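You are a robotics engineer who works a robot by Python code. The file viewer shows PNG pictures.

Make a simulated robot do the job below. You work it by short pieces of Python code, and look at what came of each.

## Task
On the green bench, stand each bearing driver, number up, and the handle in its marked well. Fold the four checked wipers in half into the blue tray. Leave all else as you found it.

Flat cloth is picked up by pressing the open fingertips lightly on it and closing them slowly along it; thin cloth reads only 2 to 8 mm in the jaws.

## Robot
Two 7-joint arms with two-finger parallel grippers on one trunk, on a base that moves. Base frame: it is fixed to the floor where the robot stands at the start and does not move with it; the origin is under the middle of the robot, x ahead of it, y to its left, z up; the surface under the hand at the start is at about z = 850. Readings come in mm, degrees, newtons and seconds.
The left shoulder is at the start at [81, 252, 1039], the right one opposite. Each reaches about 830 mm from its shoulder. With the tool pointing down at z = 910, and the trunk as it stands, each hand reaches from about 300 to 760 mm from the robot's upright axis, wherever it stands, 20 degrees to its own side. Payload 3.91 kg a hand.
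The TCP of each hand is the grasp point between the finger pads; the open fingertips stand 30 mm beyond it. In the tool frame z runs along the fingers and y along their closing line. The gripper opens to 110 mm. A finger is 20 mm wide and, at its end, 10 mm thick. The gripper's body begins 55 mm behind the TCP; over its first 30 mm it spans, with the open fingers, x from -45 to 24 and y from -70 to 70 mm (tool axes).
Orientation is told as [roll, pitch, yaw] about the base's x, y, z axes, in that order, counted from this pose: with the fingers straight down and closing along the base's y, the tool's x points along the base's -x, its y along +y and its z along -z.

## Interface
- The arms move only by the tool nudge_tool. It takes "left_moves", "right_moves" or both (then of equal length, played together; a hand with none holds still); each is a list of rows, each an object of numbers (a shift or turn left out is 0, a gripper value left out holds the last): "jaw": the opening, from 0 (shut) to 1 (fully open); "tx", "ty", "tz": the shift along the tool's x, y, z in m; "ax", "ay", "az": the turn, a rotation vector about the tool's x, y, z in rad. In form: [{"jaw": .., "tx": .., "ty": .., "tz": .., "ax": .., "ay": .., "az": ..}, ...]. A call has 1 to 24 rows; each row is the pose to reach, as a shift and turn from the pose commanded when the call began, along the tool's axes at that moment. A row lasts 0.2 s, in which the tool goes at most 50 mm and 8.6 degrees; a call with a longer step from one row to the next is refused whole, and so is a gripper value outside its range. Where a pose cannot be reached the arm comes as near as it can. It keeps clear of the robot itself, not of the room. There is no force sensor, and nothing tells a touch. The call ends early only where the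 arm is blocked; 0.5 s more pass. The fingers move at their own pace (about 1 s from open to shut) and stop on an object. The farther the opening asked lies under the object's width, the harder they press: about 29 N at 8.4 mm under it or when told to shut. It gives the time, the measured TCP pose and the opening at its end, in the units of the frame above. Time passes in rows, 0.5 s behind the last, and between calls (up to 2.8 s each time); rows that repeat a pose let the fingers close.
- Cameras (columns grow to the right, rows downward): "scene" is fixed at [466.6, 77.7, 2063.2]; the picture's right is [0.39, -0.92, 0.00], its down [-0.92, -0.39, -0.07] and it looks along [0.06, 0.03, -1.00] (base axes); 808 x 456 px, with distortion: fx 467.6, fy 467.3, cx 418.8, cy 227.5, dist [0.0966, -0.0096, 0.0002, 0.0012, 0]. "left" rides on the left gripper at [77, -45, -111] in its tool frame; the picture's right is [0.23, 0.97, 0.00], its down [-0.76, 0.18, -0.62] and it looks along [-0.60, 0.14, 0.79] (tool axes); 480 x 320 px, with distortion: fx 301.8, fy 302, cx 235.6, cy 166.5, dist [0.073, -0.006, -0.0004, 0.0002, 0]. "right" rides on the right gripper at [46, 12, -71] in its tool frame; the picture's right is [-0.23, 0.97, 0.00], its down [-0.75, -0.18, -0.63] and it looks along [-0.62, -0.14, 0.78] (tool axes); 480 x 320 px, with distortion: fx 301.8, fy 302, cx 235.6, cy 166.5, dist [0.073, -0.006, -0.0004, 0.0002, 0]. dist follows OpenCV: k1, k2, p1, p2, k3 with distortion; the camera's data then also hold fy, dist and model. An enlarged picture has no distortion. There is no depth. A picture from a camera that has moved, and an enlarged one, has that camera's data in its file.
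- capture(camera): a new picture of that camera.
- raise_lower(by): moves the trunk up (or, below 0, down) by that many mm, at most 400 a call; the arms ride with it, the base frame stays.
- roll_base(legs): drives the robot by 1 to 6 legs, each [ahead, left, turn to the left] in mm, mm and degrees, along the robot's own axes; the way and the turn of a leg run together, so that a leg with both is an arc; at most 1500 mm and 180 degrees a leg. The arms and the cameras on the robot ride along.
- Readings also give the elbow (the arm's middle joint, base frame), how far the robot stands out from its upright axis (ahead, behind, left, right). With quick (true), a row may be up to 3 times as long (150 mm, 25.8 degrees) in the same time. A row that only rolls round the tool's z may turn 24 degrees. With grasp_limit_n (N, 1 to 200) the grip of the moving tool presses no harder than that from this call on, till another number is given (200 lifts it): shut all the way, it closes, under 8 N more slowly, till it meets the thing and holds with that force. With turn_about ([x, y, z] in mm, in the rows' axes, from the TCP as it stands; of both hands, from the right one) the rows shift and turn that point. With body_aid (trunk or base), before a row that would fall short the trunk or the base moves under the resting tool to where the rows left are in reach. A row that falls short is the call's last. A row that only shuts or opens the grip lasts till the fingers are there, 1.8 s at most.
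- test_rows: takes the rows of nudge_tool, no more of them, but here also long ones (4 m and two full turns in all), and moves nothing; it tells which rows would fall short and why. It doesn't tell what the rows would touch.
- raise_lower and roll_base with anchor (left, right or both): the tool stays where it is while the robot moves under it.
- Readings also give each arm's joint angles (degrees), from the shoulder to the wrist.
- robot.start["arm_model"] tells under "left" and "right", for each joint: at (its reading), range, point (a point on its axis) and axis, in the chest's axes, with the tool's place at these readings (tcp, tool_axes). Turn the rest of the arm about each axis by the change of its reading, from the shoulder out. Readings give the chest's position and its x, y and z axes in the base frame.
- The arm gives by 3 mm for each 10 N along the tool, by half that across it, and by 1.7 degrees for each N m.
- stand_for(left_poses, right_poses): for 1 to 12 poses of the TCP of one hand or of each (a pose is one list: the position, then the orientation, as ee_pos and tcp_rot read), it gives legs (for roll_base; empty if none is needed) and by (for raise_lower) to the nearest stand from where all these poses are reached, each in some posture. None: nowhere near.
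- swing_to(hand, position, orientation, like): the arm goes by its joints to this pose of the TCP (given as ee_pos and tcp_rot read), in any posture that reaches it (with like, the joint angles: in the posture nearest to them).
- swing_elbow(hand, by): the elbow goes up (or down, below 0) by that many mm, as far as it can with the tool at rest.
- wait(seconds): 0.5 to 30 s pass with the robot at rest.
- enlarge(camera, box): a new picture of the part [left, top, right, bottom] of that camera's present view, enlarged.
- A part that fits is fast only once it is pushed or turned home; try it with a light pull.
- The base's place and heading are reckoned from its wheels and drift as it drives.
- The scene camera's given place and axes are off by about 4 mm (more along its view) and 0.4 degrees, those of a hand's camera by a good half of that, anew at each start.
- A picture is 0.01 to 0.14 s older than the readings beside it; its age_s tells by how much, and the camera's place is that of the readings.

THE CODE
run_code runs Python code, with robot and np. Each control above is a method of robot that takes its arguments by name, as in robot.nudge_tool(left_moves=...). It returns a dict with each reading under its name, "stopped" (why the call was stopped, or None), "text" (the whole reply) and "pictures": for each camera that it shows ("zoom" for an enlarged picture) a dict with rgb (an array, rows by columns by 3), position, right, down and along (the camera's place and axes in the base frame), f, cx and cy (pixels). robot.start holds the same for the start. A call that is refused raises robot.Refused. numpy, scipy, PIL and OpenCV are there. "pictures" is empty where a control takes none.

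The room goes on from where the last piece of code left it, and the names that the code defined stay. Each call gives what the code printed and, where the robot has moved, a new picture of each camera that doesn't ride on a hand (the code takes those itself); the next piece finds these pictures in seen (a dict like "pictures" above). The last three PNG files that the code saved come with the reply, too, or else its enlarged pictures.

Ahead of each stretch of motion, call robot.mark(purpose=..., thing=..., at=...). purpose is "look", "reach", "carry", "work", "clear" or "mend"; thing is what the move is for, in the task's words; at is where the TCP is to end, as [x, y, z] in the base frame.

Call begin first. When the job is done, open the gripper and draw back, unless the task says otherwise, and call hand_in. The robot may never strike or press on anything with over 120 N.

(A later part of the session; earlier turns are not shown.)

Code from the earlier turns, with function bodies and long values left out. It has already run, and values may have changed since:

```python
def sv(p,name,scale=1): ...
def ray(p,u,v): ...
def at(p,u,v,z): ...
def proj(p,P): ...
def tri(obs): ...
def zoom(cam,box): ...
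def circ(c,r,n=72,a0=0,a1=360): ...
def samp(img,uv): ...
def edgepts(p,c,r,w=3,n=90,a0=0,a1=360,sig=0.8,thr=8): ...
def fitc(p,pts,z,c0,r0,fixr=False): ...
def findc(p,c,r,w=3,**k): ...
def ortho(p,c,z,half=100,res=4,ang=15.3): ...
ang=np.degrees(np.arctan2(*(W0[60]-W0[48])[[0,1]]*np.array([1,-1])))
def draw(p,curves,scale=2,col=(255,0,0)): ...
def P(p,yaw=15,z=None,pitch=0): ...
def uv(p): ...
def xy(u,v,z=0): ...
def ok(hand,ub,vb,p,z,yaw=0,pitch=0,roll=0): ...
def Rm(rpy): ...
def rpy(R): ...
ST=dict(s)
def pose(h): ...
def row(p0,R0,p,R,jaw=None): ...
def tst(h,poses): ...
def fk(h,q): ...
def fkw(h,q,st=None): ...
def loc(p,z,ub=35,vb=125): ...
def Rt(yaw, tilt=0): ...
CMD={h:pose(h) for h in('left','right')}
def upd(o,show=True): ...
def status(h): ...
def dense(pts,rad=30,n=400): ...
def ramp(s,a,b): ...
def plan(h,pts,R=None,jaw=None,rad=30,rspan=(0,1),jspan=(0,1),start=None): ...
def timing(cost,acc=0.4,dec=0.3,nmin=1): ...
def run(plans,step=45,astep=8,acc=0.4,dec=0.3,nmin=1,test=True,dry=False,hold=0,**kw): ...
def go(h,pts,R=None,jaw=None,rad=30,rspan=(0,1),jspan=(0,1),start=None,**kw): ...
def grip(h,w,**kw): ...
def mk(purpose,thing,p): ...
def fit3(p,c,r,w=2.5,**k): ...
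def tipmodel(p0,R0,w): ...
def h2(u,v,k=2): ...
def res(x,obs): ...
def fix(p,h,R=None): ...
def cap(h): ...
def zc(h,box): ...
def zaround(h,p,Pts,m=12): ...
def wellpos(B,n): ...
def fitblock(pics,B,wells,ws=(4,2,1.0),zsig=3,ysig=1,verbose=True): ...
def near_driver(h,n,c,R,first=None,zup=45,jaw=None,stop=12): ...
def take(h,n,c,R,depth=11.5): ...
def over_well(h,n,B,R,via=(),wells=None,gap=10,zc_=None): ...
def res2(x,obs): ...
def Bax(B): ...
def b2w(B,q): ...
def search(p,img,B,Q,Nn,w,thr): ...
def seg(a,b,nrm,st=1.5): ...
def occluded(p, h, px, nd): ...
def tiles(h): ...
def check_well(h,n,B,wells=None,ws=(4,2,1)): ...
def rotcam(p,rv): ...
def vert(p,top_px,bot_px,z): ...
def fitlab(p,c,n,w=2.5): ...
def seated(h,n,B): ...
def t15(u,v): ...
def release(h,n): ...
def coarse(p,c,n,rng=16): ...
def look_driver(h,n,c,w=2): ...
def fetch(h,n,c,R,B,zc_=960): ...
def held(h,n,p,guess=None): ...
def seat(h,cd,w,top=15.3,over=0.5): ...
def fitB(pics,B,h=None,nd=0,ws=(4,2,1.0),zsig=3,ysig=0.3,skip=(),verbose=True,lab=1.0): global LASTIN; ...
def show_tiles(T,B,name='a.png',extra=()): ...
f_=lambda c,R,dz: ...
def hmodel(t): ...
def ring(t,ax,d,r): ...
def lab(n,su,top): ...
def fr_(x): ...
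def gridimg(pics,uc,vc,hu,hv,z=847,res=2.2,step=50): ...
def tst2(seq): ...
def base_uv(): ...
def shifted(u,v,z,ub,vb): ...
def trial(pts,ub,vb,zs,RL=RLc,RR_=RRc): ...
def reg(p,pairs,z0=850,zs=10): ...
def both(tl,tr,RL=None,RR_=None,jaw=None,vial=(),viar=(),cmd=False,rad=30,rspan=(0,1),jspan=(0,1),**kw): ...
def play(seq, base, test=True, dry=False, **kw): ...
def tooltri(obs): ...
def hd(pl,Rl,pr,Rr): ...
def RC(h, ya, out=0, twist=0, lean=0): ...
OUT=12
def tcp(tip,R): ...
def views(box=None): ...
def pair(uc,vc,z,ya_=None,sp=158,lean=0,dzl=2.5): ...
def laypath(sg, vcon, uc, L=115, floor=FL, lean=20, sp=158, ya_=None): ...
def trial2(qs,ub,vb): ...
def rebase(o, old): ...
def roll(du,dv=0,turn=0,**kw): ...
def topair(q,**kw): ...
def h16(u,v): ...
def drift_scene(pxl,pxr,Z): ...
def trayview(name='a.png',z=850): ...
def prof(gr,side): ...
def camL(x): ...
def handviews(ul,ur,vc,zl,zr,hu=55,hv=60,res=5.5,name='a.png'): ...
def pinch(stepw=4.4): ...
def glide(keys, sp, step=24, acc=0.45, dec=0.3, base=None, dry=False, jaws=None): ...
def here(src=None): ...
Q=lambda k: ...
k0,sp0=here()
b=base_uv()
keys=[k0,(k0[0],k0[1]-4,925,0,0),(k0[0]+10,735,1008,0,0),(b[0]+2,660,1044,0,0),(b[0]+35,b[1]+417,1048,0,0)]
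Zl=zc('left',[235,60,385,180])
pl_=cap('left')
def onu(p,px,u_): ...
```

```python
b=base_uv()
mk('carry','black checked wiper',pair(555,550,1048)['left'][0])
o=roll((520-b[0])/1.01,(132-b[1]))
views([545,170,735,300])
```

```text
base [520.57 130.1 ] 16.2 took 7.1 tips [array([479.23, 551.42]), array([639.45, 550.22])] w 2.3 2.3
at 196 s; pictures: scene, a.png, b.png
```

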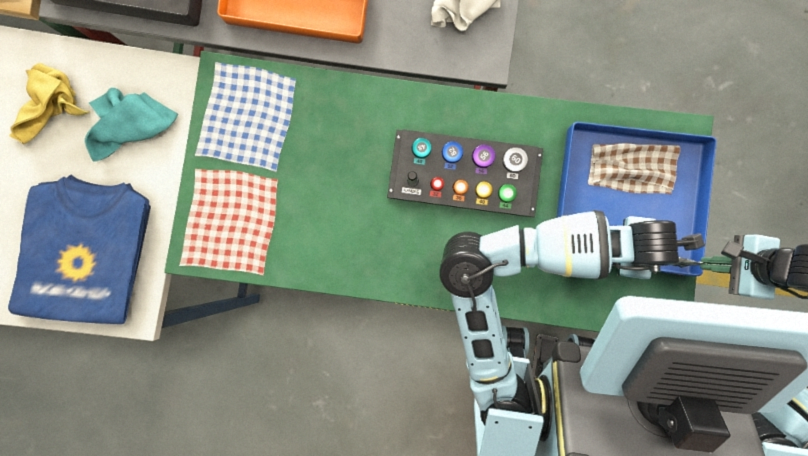

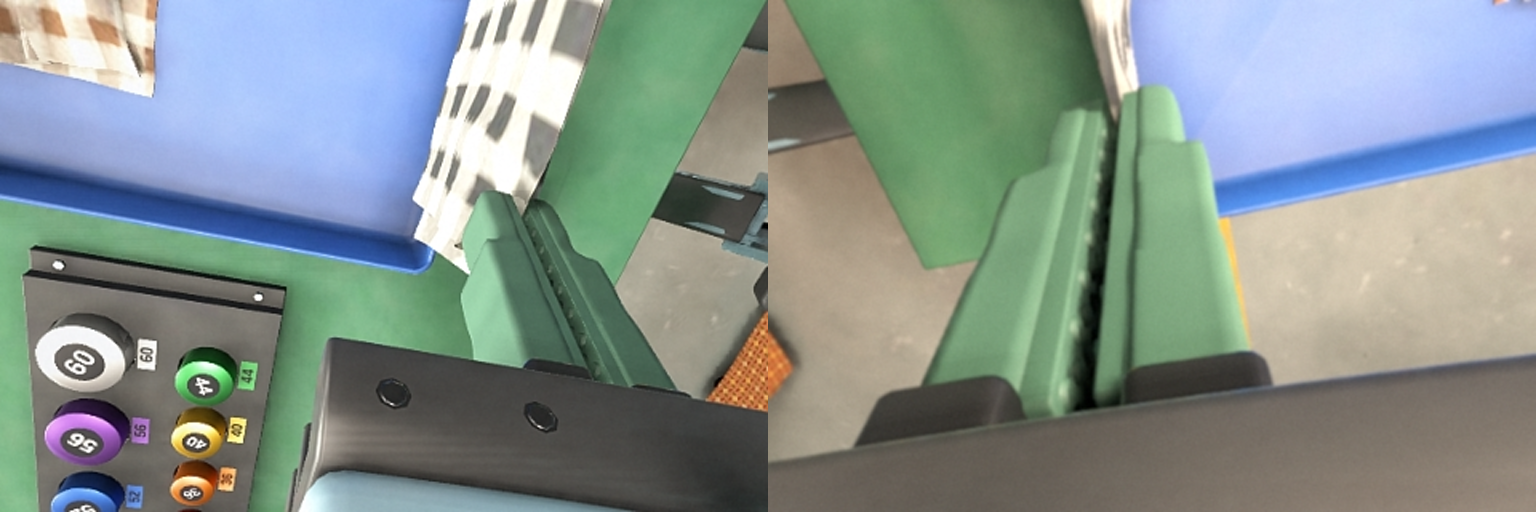

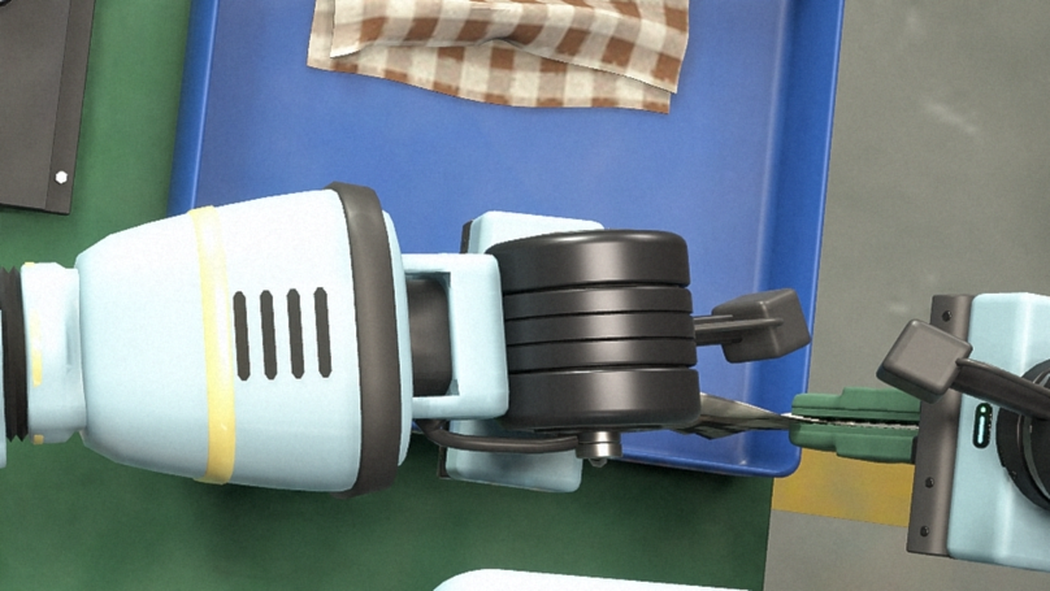

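```python
pl_=cap('left'); pr_=cap('right')
for z in(852,856): print('brown corner L',uv(at(pl_,*h2(153,96,1.6),z)))
sv(np.hstack([gridimg([pl_],450,630,110,130,z=856,res=3,step=25),gridimg([pl_],450,630,110,130,z=902,res=3,step=25)]),'a.png')
Zq=zoom('scene',[545,225,725,290])
sv(np.vstack([gridimg([Zq],555,545,185,45,z=850,res=3.5,step=25),gridimg([Zq],555,545,185,45,z=898,res=3.5,step=25)]),'b.png')
for h,p_ in(('right',Zq),):
    p0,R0=pose(h); print('right tip told',uv(p0+30*R0[:,2]),(p0+30*R0[:,2])[2])
Zy=zoom('scene',[665,235,755,290]); sv(gridimg([Zy],630,550,70,45,z=1044,res=7,step=25),'c.png')
```

```text
brown corner L [452.51 727.07]
brown corner L [453.35 725.72]
right tip told [639.45 550.22] 1043.0779251166744
at 196 s; pictures: a.png, b.png, c.png
```

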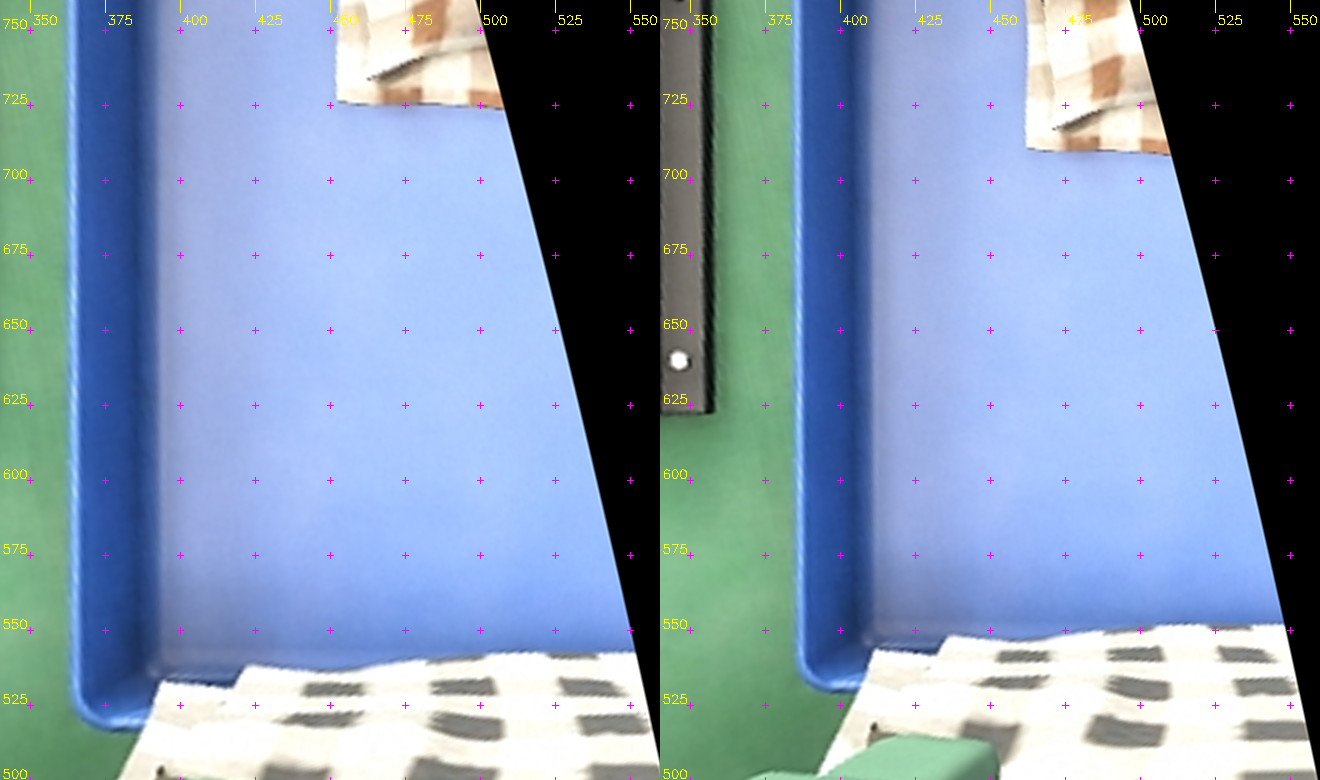

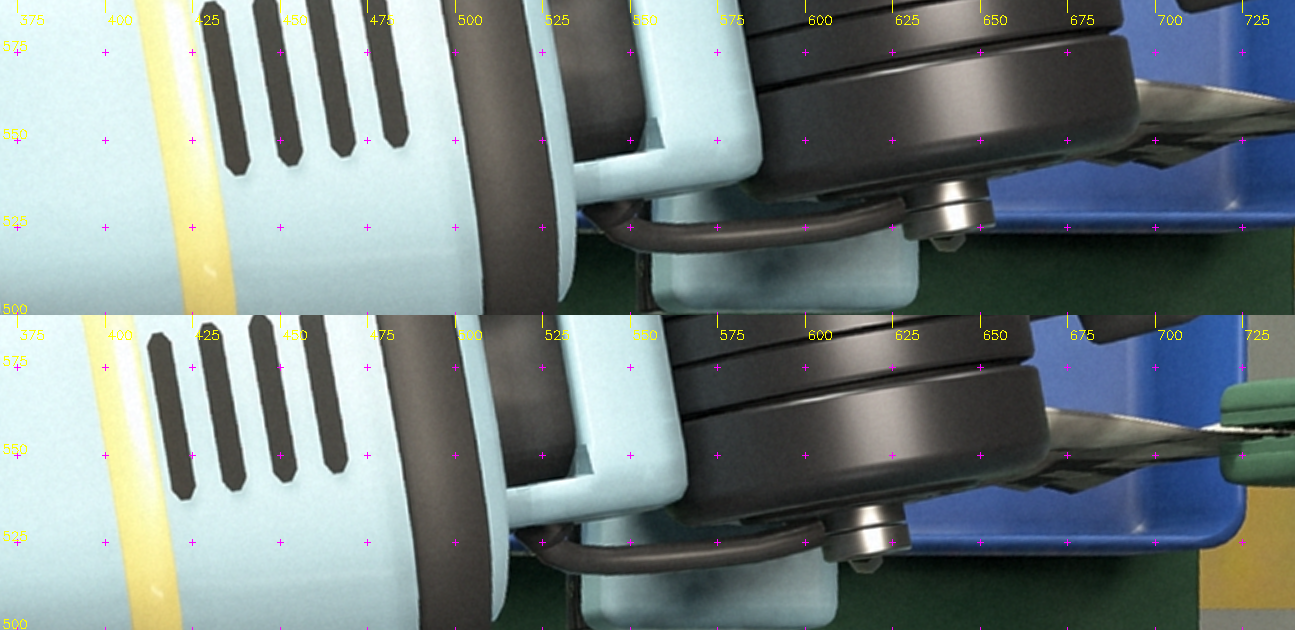

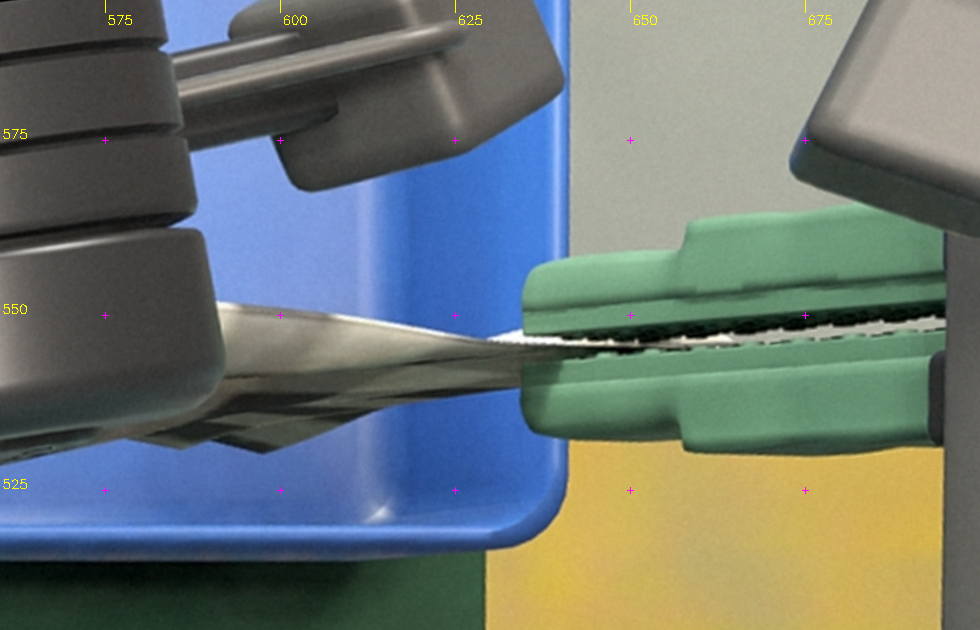

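```python
k0,sp0=here(); print(k0,sp0); FL=856; w=534; uc=558
keys=[k0,(uc,w+14,FL+163,0,0),(uc,w+7,FL+139,0,0),(uc,w+22,FL+117,0,0),(uc,w+19,FL+100,0,0),(uc,w+30,FL+86,-3,0),(uc,w+65,FL+58,-14,0),(uc,w+98,FL+34,-25,0)]
glide(keys,159,step=15,dry=True)
mk('work','black checked wiper',pair(*keys[-1][:3],lean=-25)['left'][0])
glide(keys,159,step=15,acc=0.45,dec=0.35)
views([545,170,735,300])
```

```text
[np.float64(559.3404314230829), np.float64(550.8194194977966), np.float64(1045.6615289791962), np.float64(-0.30641190808962154), np.float64(-0.4296324832063808)] 160.2246825719229
16 rows: every row is in reach
left tip [478.93 631.42] 893.3 err [-0.54 -0.54  0.  ] w 2.3 q [130.3, 17.6, -92.0, 75.5, -56.5, 94.1, -29.1]
right tip [637.5  631.17] 886.4 err [-0.8  -0.19 -0.3 ] w 2.3 q [122.3, 30.4, -80.9, 83.5, -64.2, 101.8, -28.6]
at 200 s; pictures: scene, a.png, b.png
```

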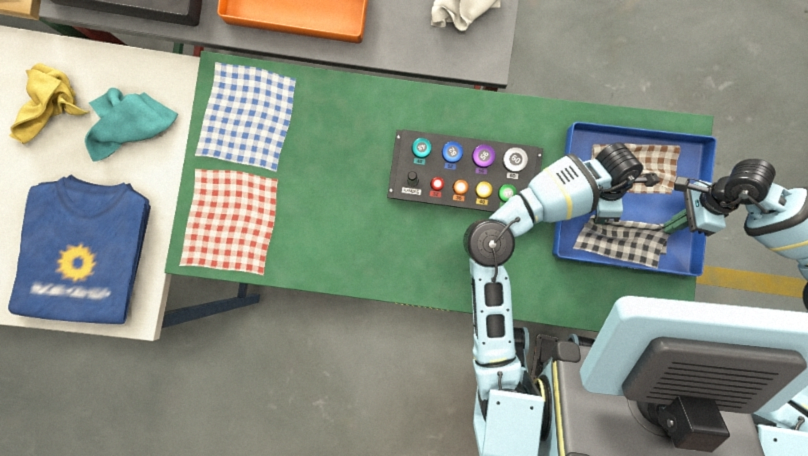

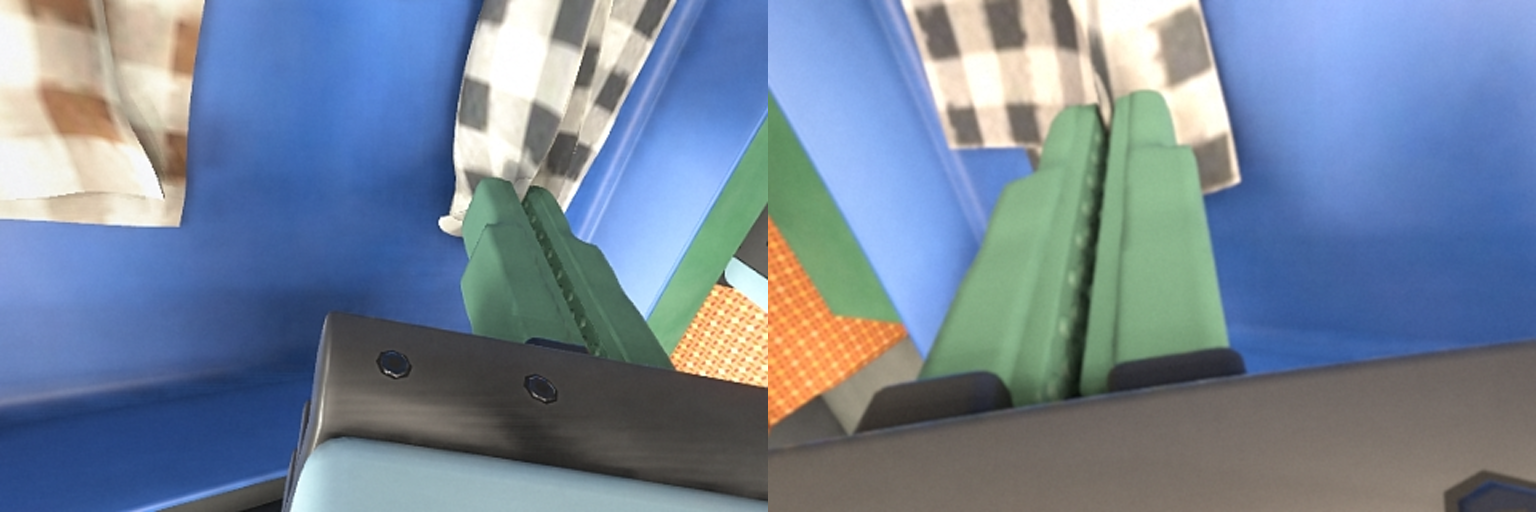

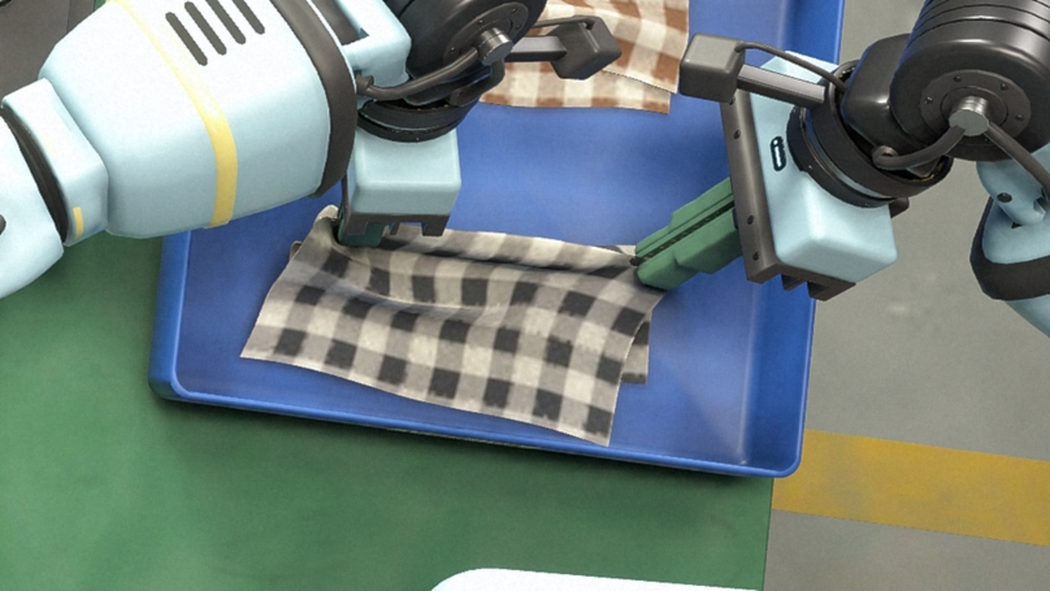

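```python
Zq=zoom('scene',[568,205,678,277])
sv(gridimg([Zq],555,600,140,85,z=852,res=4.5,step=25),'a.png')
handviews(490,630,610,857,851,hu=75,hv=90,res=4.5,name='b.png')
sv(zoom('scene',[570,208,625,258]),'c.png',1.3)
```

```text
at 200 s; pictures: a.png, b.png, c.png
```

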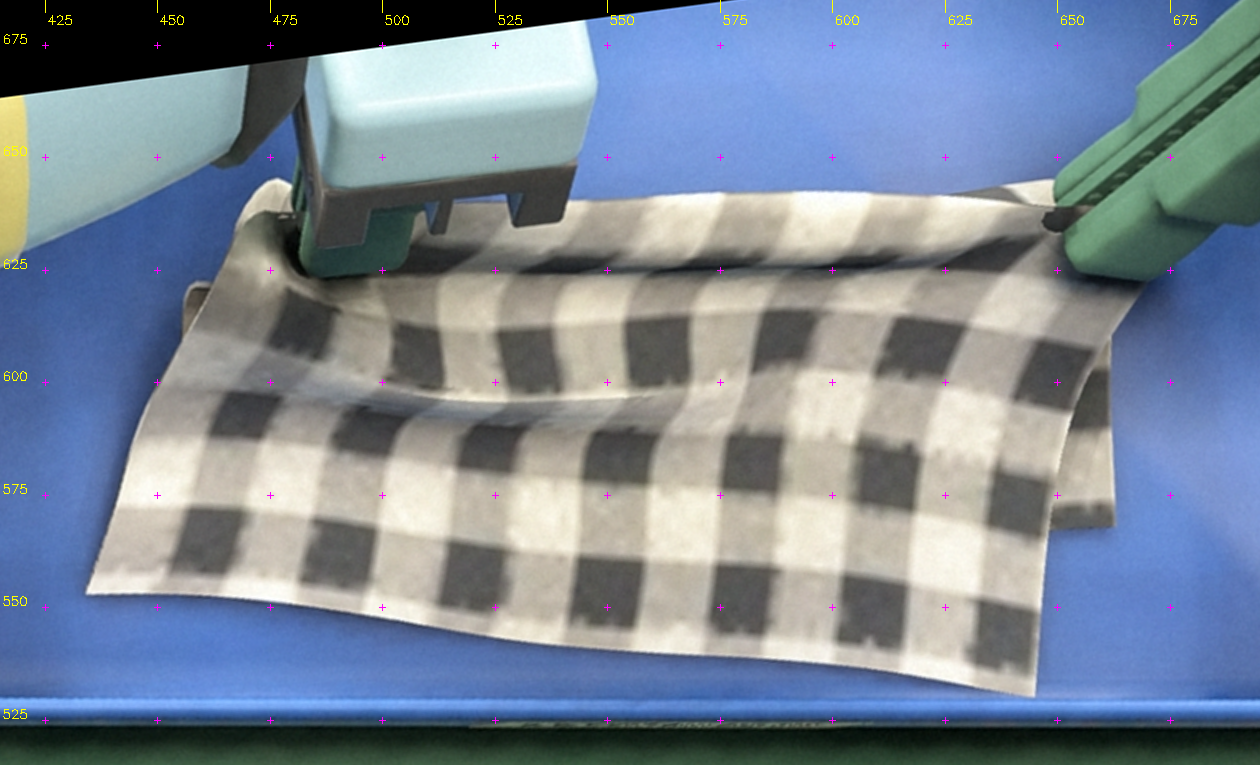

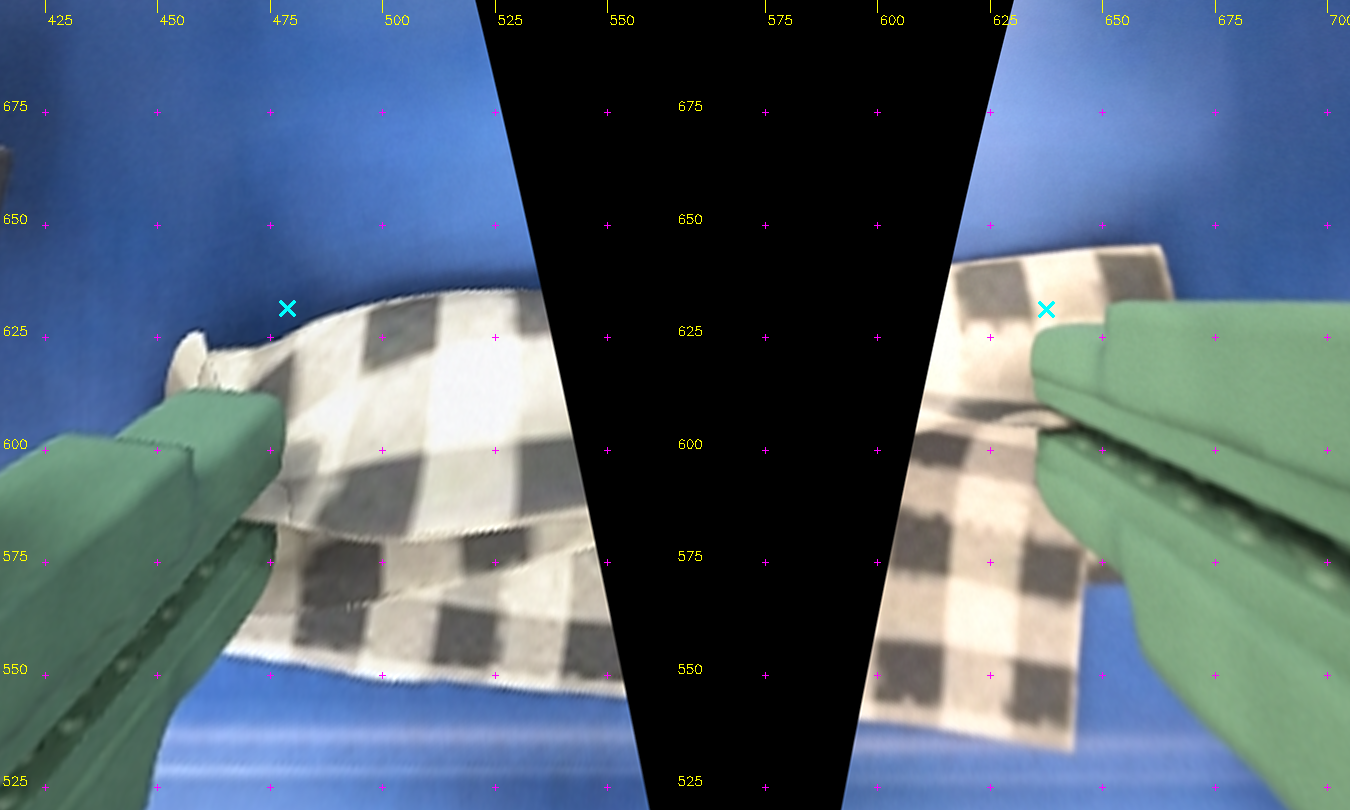

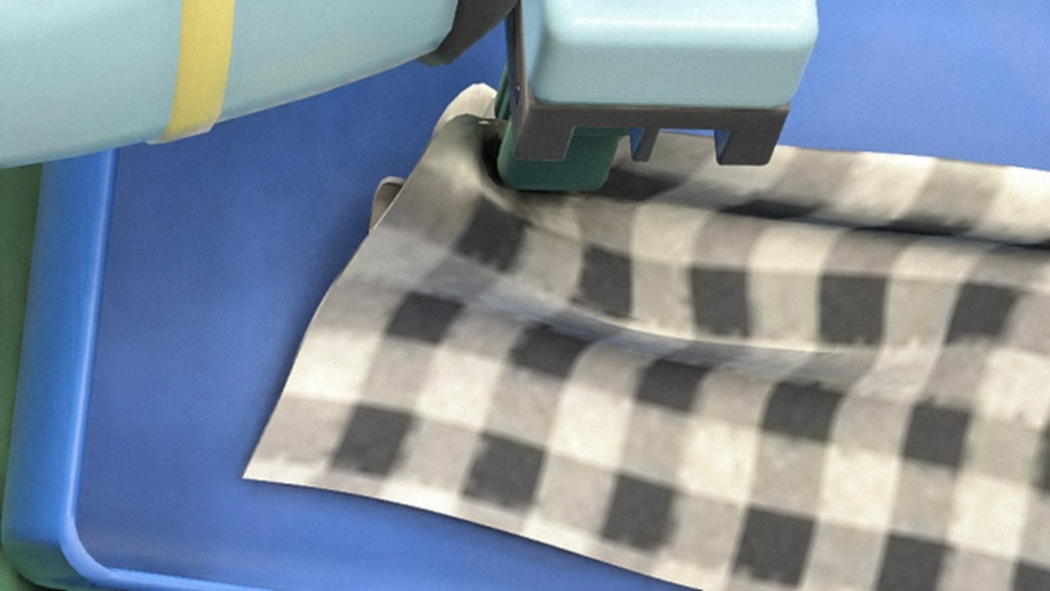

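```python
k0,sp0=here(CMD); print(k0,sp0)
keys=[k0,(k0[0]+2,k0[1]+22,FL+28,-25,7.5)]
mk('work','black checked wiper',pair(*keys[-1][:3],ang+7.5,lean=-25)['left'][0])
glide(keys,160,step=10,base=dict(CMD))
Zq=zoom('scene',[568,195,688,277])
sv(gridimg([Zq],555,610,140,90,z=852,res=4.5,step=25),'a.png')
handviews(490,630,620,857,851,hu=75,hv=90,res=4.5,name='b.png')
```

```text
[np.float64(558.0000000000001), np.float64(632.0000000000002), np.float64(890.0), np.float64(-25.000000000000014), np.float64(2.4483589628527057e-14)] 158.99999999999994
left tip [480.8  643.46] 887.6 err [-0.07 -0.14  0.3 ] w 2.3 q [130.6, 18.2, -93.5, 74.7, -55.6, 90.7, -24.1]
right tip [639.26 664.6 ] 880.5 err [ 0.18  0.14 -0.2 ] w 2.3 q [125.5, 24.3, -86.6, 70.8, -63.6, 104.7, -42.9]
at 201 s; pictures: scene, a.png, b.png
```

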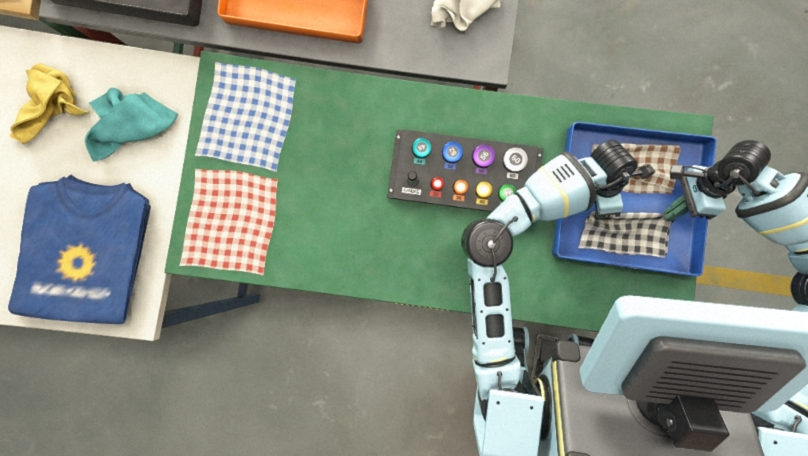

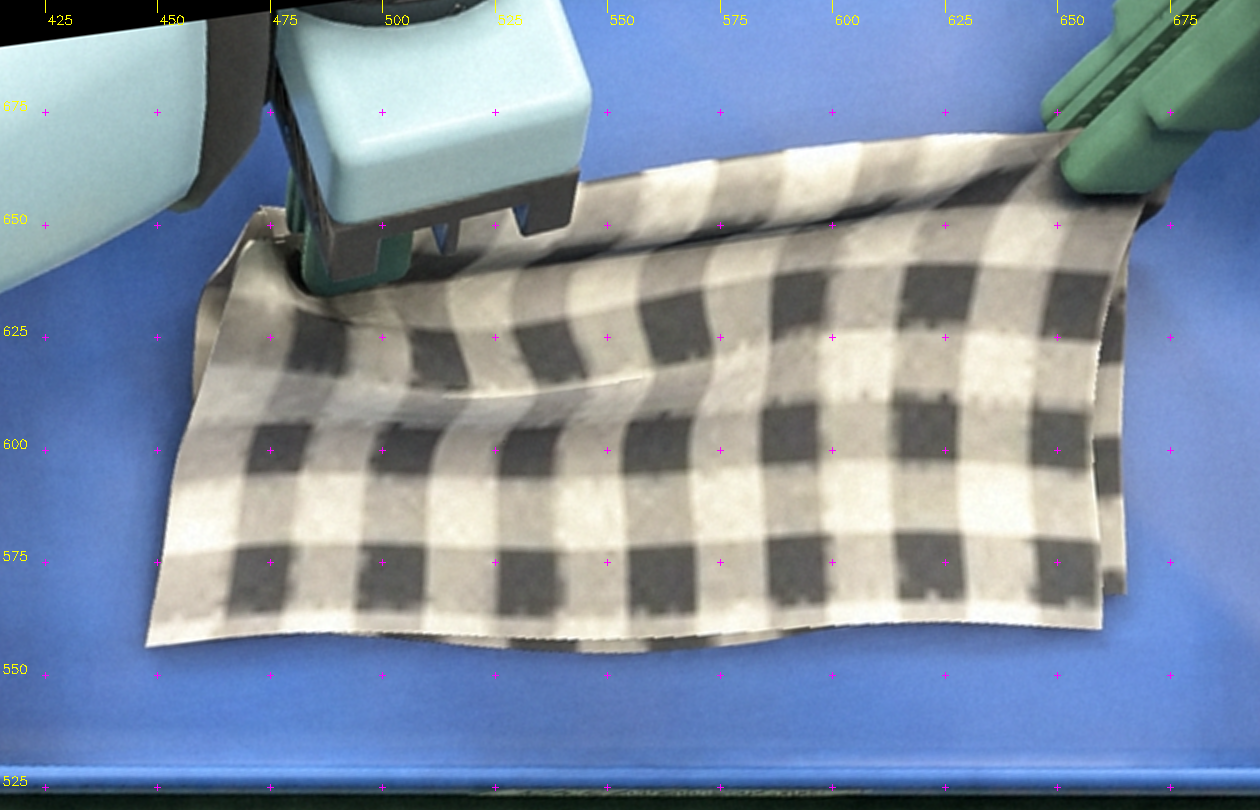

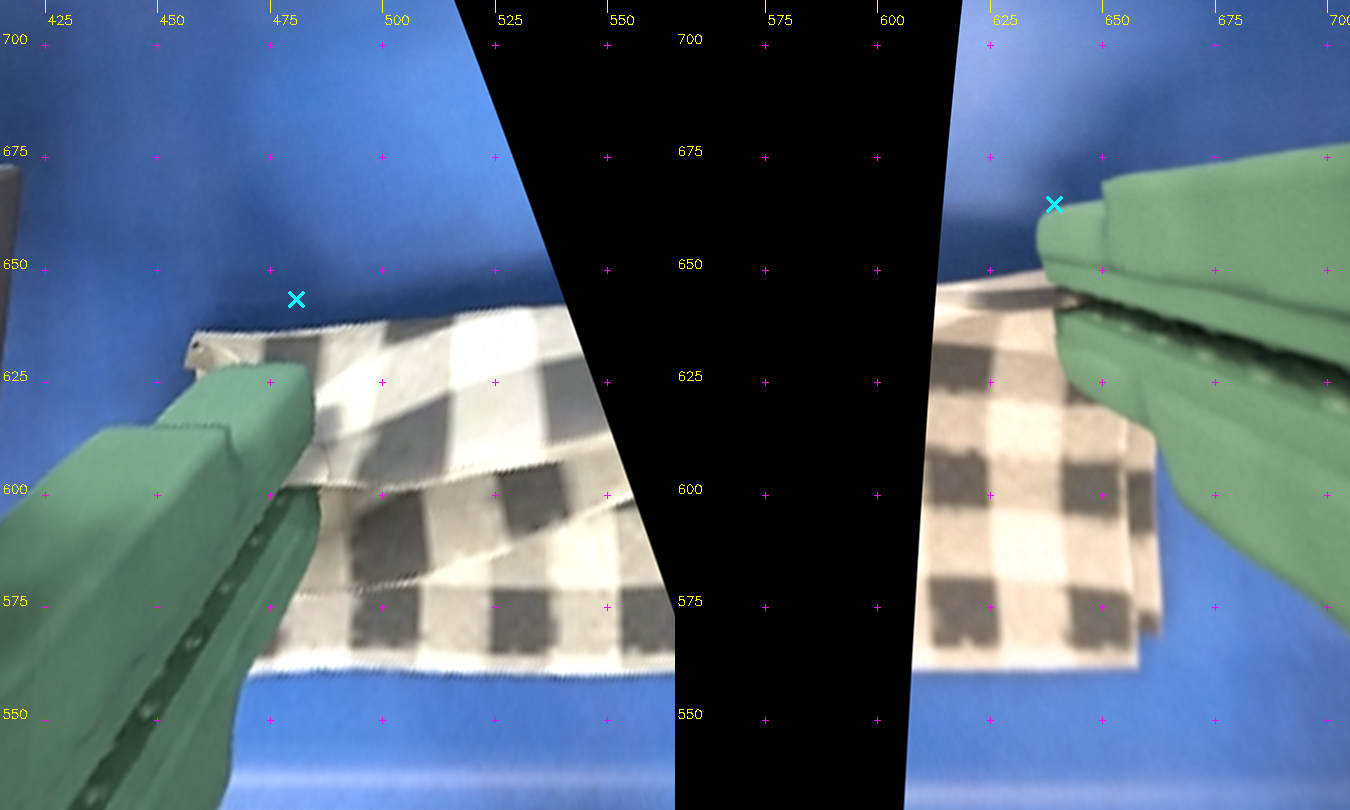

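```python
k0,sp0=here(CMD); print(k0,sp0)
keys=[k0,(k0[0]-1,k0[1]+7,k0[2]-1,-27,7.5),(k0[0]-2,k0[1]+20,k0[2]+3,-28,7.5),(k0[0]-3,k0[1]+34,k0[2]+48,-22,5)]
mk('clear','black checked wiper',pair(*keys[-1][:3],ang+5,lean=-22)['left'][0])
glide(keys,160,step=12,base=dict(CMD),jaws=[0,14,32,46],acc=0.3,dec=0.5)
Zq=zoom('scene',[568,195,688,277])
sv(gridimg([Zq],555,620,140,100,z=852,res=4.5,step=25),'a.png')
handviews(490,630,620,857,851,hu=75,hv=90,res=4.5,name='b.png')
```

```text
[np.float64(560.0000000000001), np.float64(654.0000000000002), np.float64(884.0), np.float64(-24.811966077786458), np.float64(7.500000000000003)] 160.00000000000006
left tip [477.27 681.01] 935.3 err [ 0.04 -0.05 -0.01] w 45.9 q [134.3, 12.8, -92.0, 61.4, -56.1, 98.3, -31.8]
right tip [637.54 694.95] 928.9 err [ 0.29 -0.92  0.19] w 46.5 q [132.9, 21.0, -91.3, 61.8, -59.4, 105.1, -46.0]
at 203 s; pictures: scene, a.png, b.png
```

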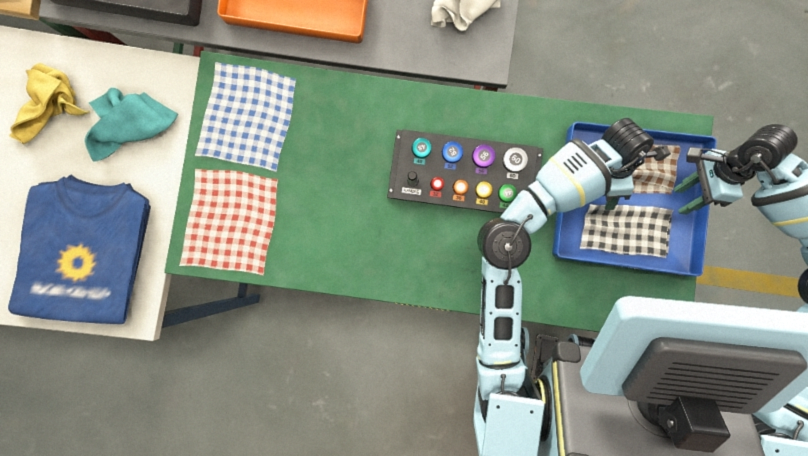

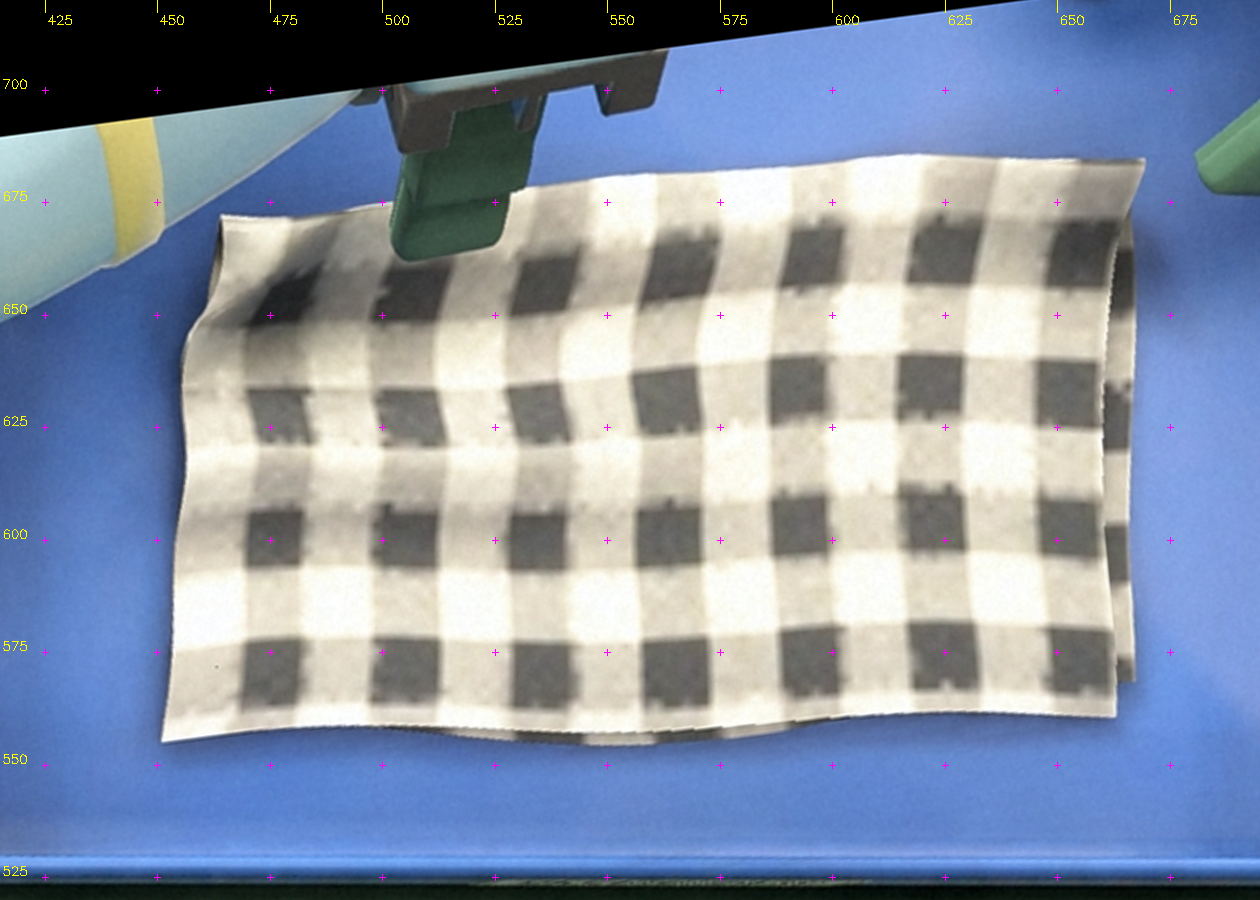

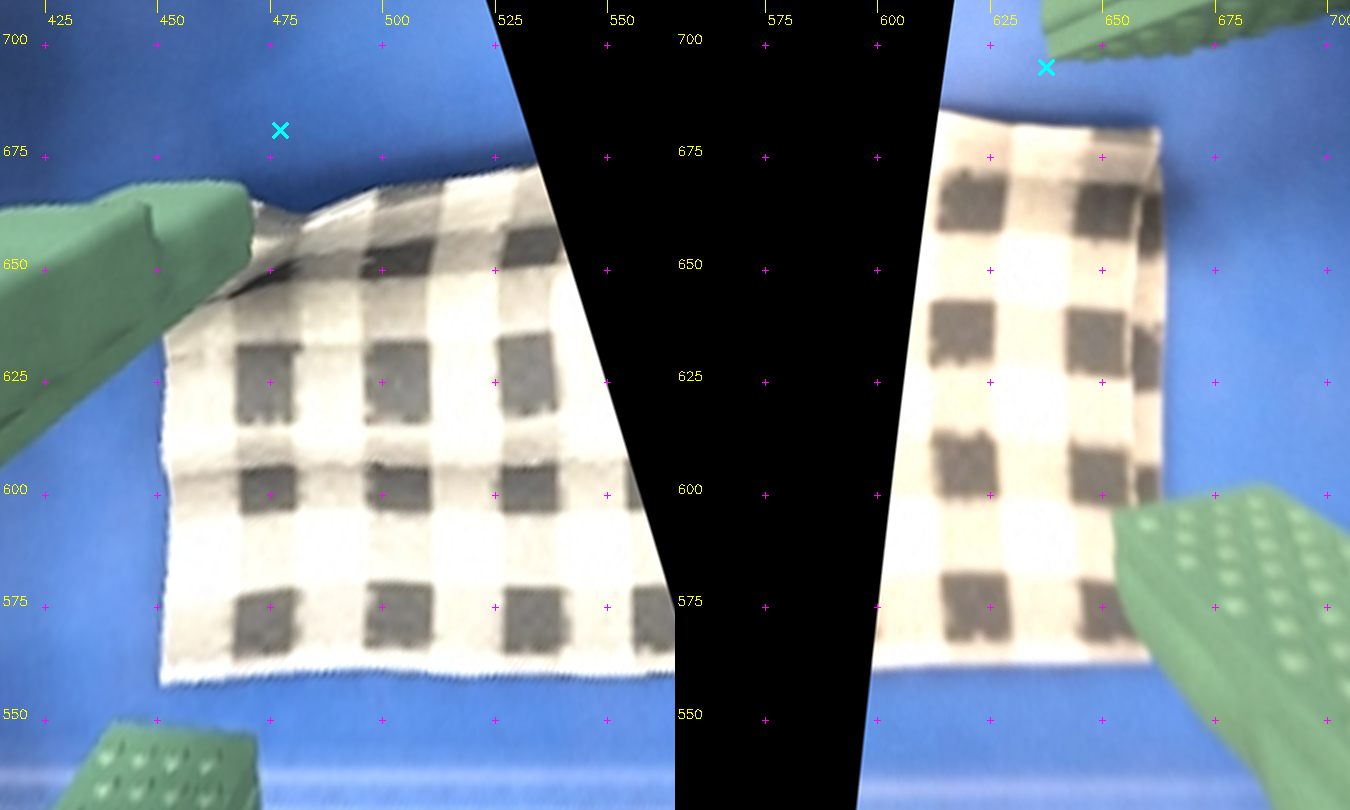

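```python
def fp(h,u,v,z,lean): R=RC(h,ang,OUT,0,lean); return (tcp(xy(u,v,z),R),R)
print(tst2({'left':[fp('left',482,776,905,4),fp('left',482,776,860,4),fp('left',482,794,861,4),fp('left',482,790,905,4)],
            'right':[fp('right',641,803,900,-3),fp('right',641,803,852,-3),fp('right',641,768,853,-3),fp('right',641,768,900,-3)]}))
print(tst2({'left':[fp('left',417,790,950,0),fp('left',417,790,940,0),fp('left',417,760,940,0)],
            'right':[fp('right',575,803,900,-3),fp('right',575,803,852,-3),fp('right',575,768,853,-3)]}))
views([575,125,705,215])
```

```text
every row is in reach
every row is in reach
at 203 s; pictures: scene, a.png, b.png
```

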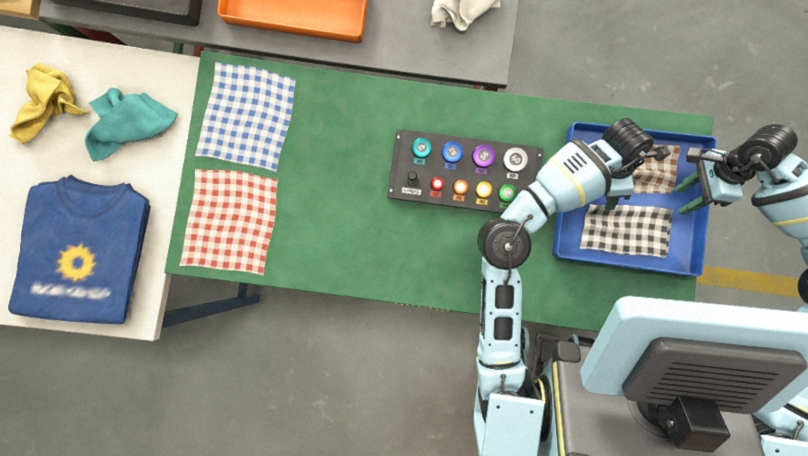

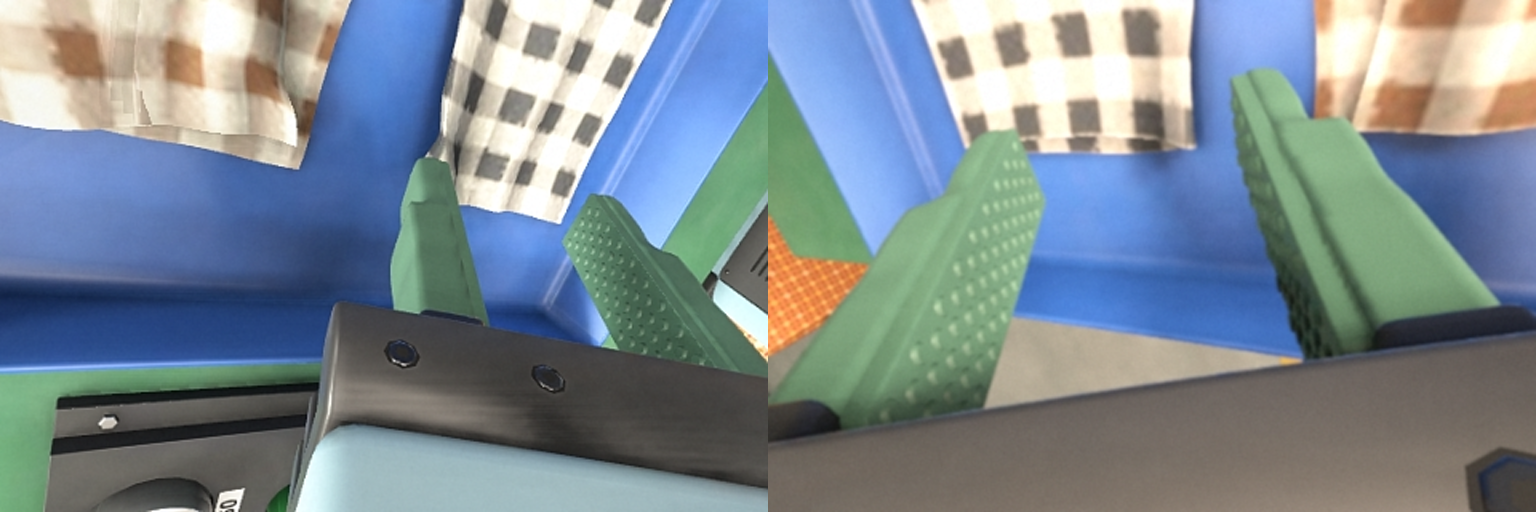

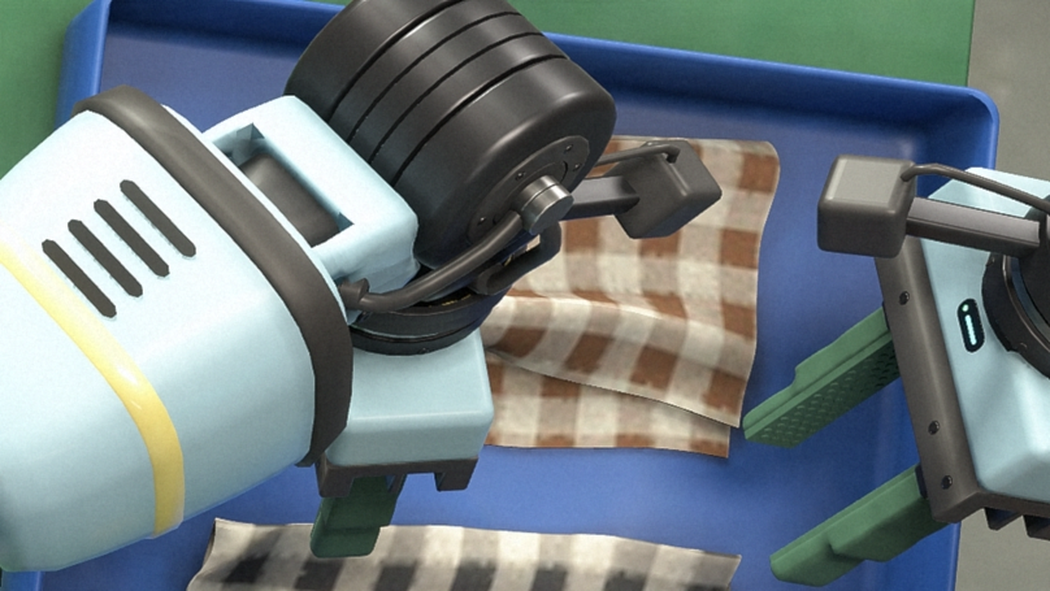

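```python
(tl,RL_),(tr,RR_)=fp('left',482,776,898,4),fp('right',641,803,893,-3)
mk('mend','brown checked wiper',fp('left',482,776,860,4)[0])
o=run({'left':plan('left',[tl+xy(0,-12,28),tl],RL_,39,25),'right':plan('right',[tr+xy(0,-12,28),tr],RR_,8,25)},step=36)
for h,t_ in(('left',tl),('right',tr)): p0,R0=pose(h); print(h,uv(p0+30*R0[:,2]),(p0+30*R0[:,2])[2],p0-t_,ST[h+'_gripper_width'])
handviews(490,630,785,860,854,hu=60,hv=85,res=5.5,name='b.png')
views()
```

```text
left [482.22 775.84] 898.4452786717976 [-0.16 -0.2   0.43] 38.9
right [640.56 803.15] 893.4094274739883 [0.08 0.41 0.4 ] 7.3
at 205 s; pictures: scene, b.png, a.png
```

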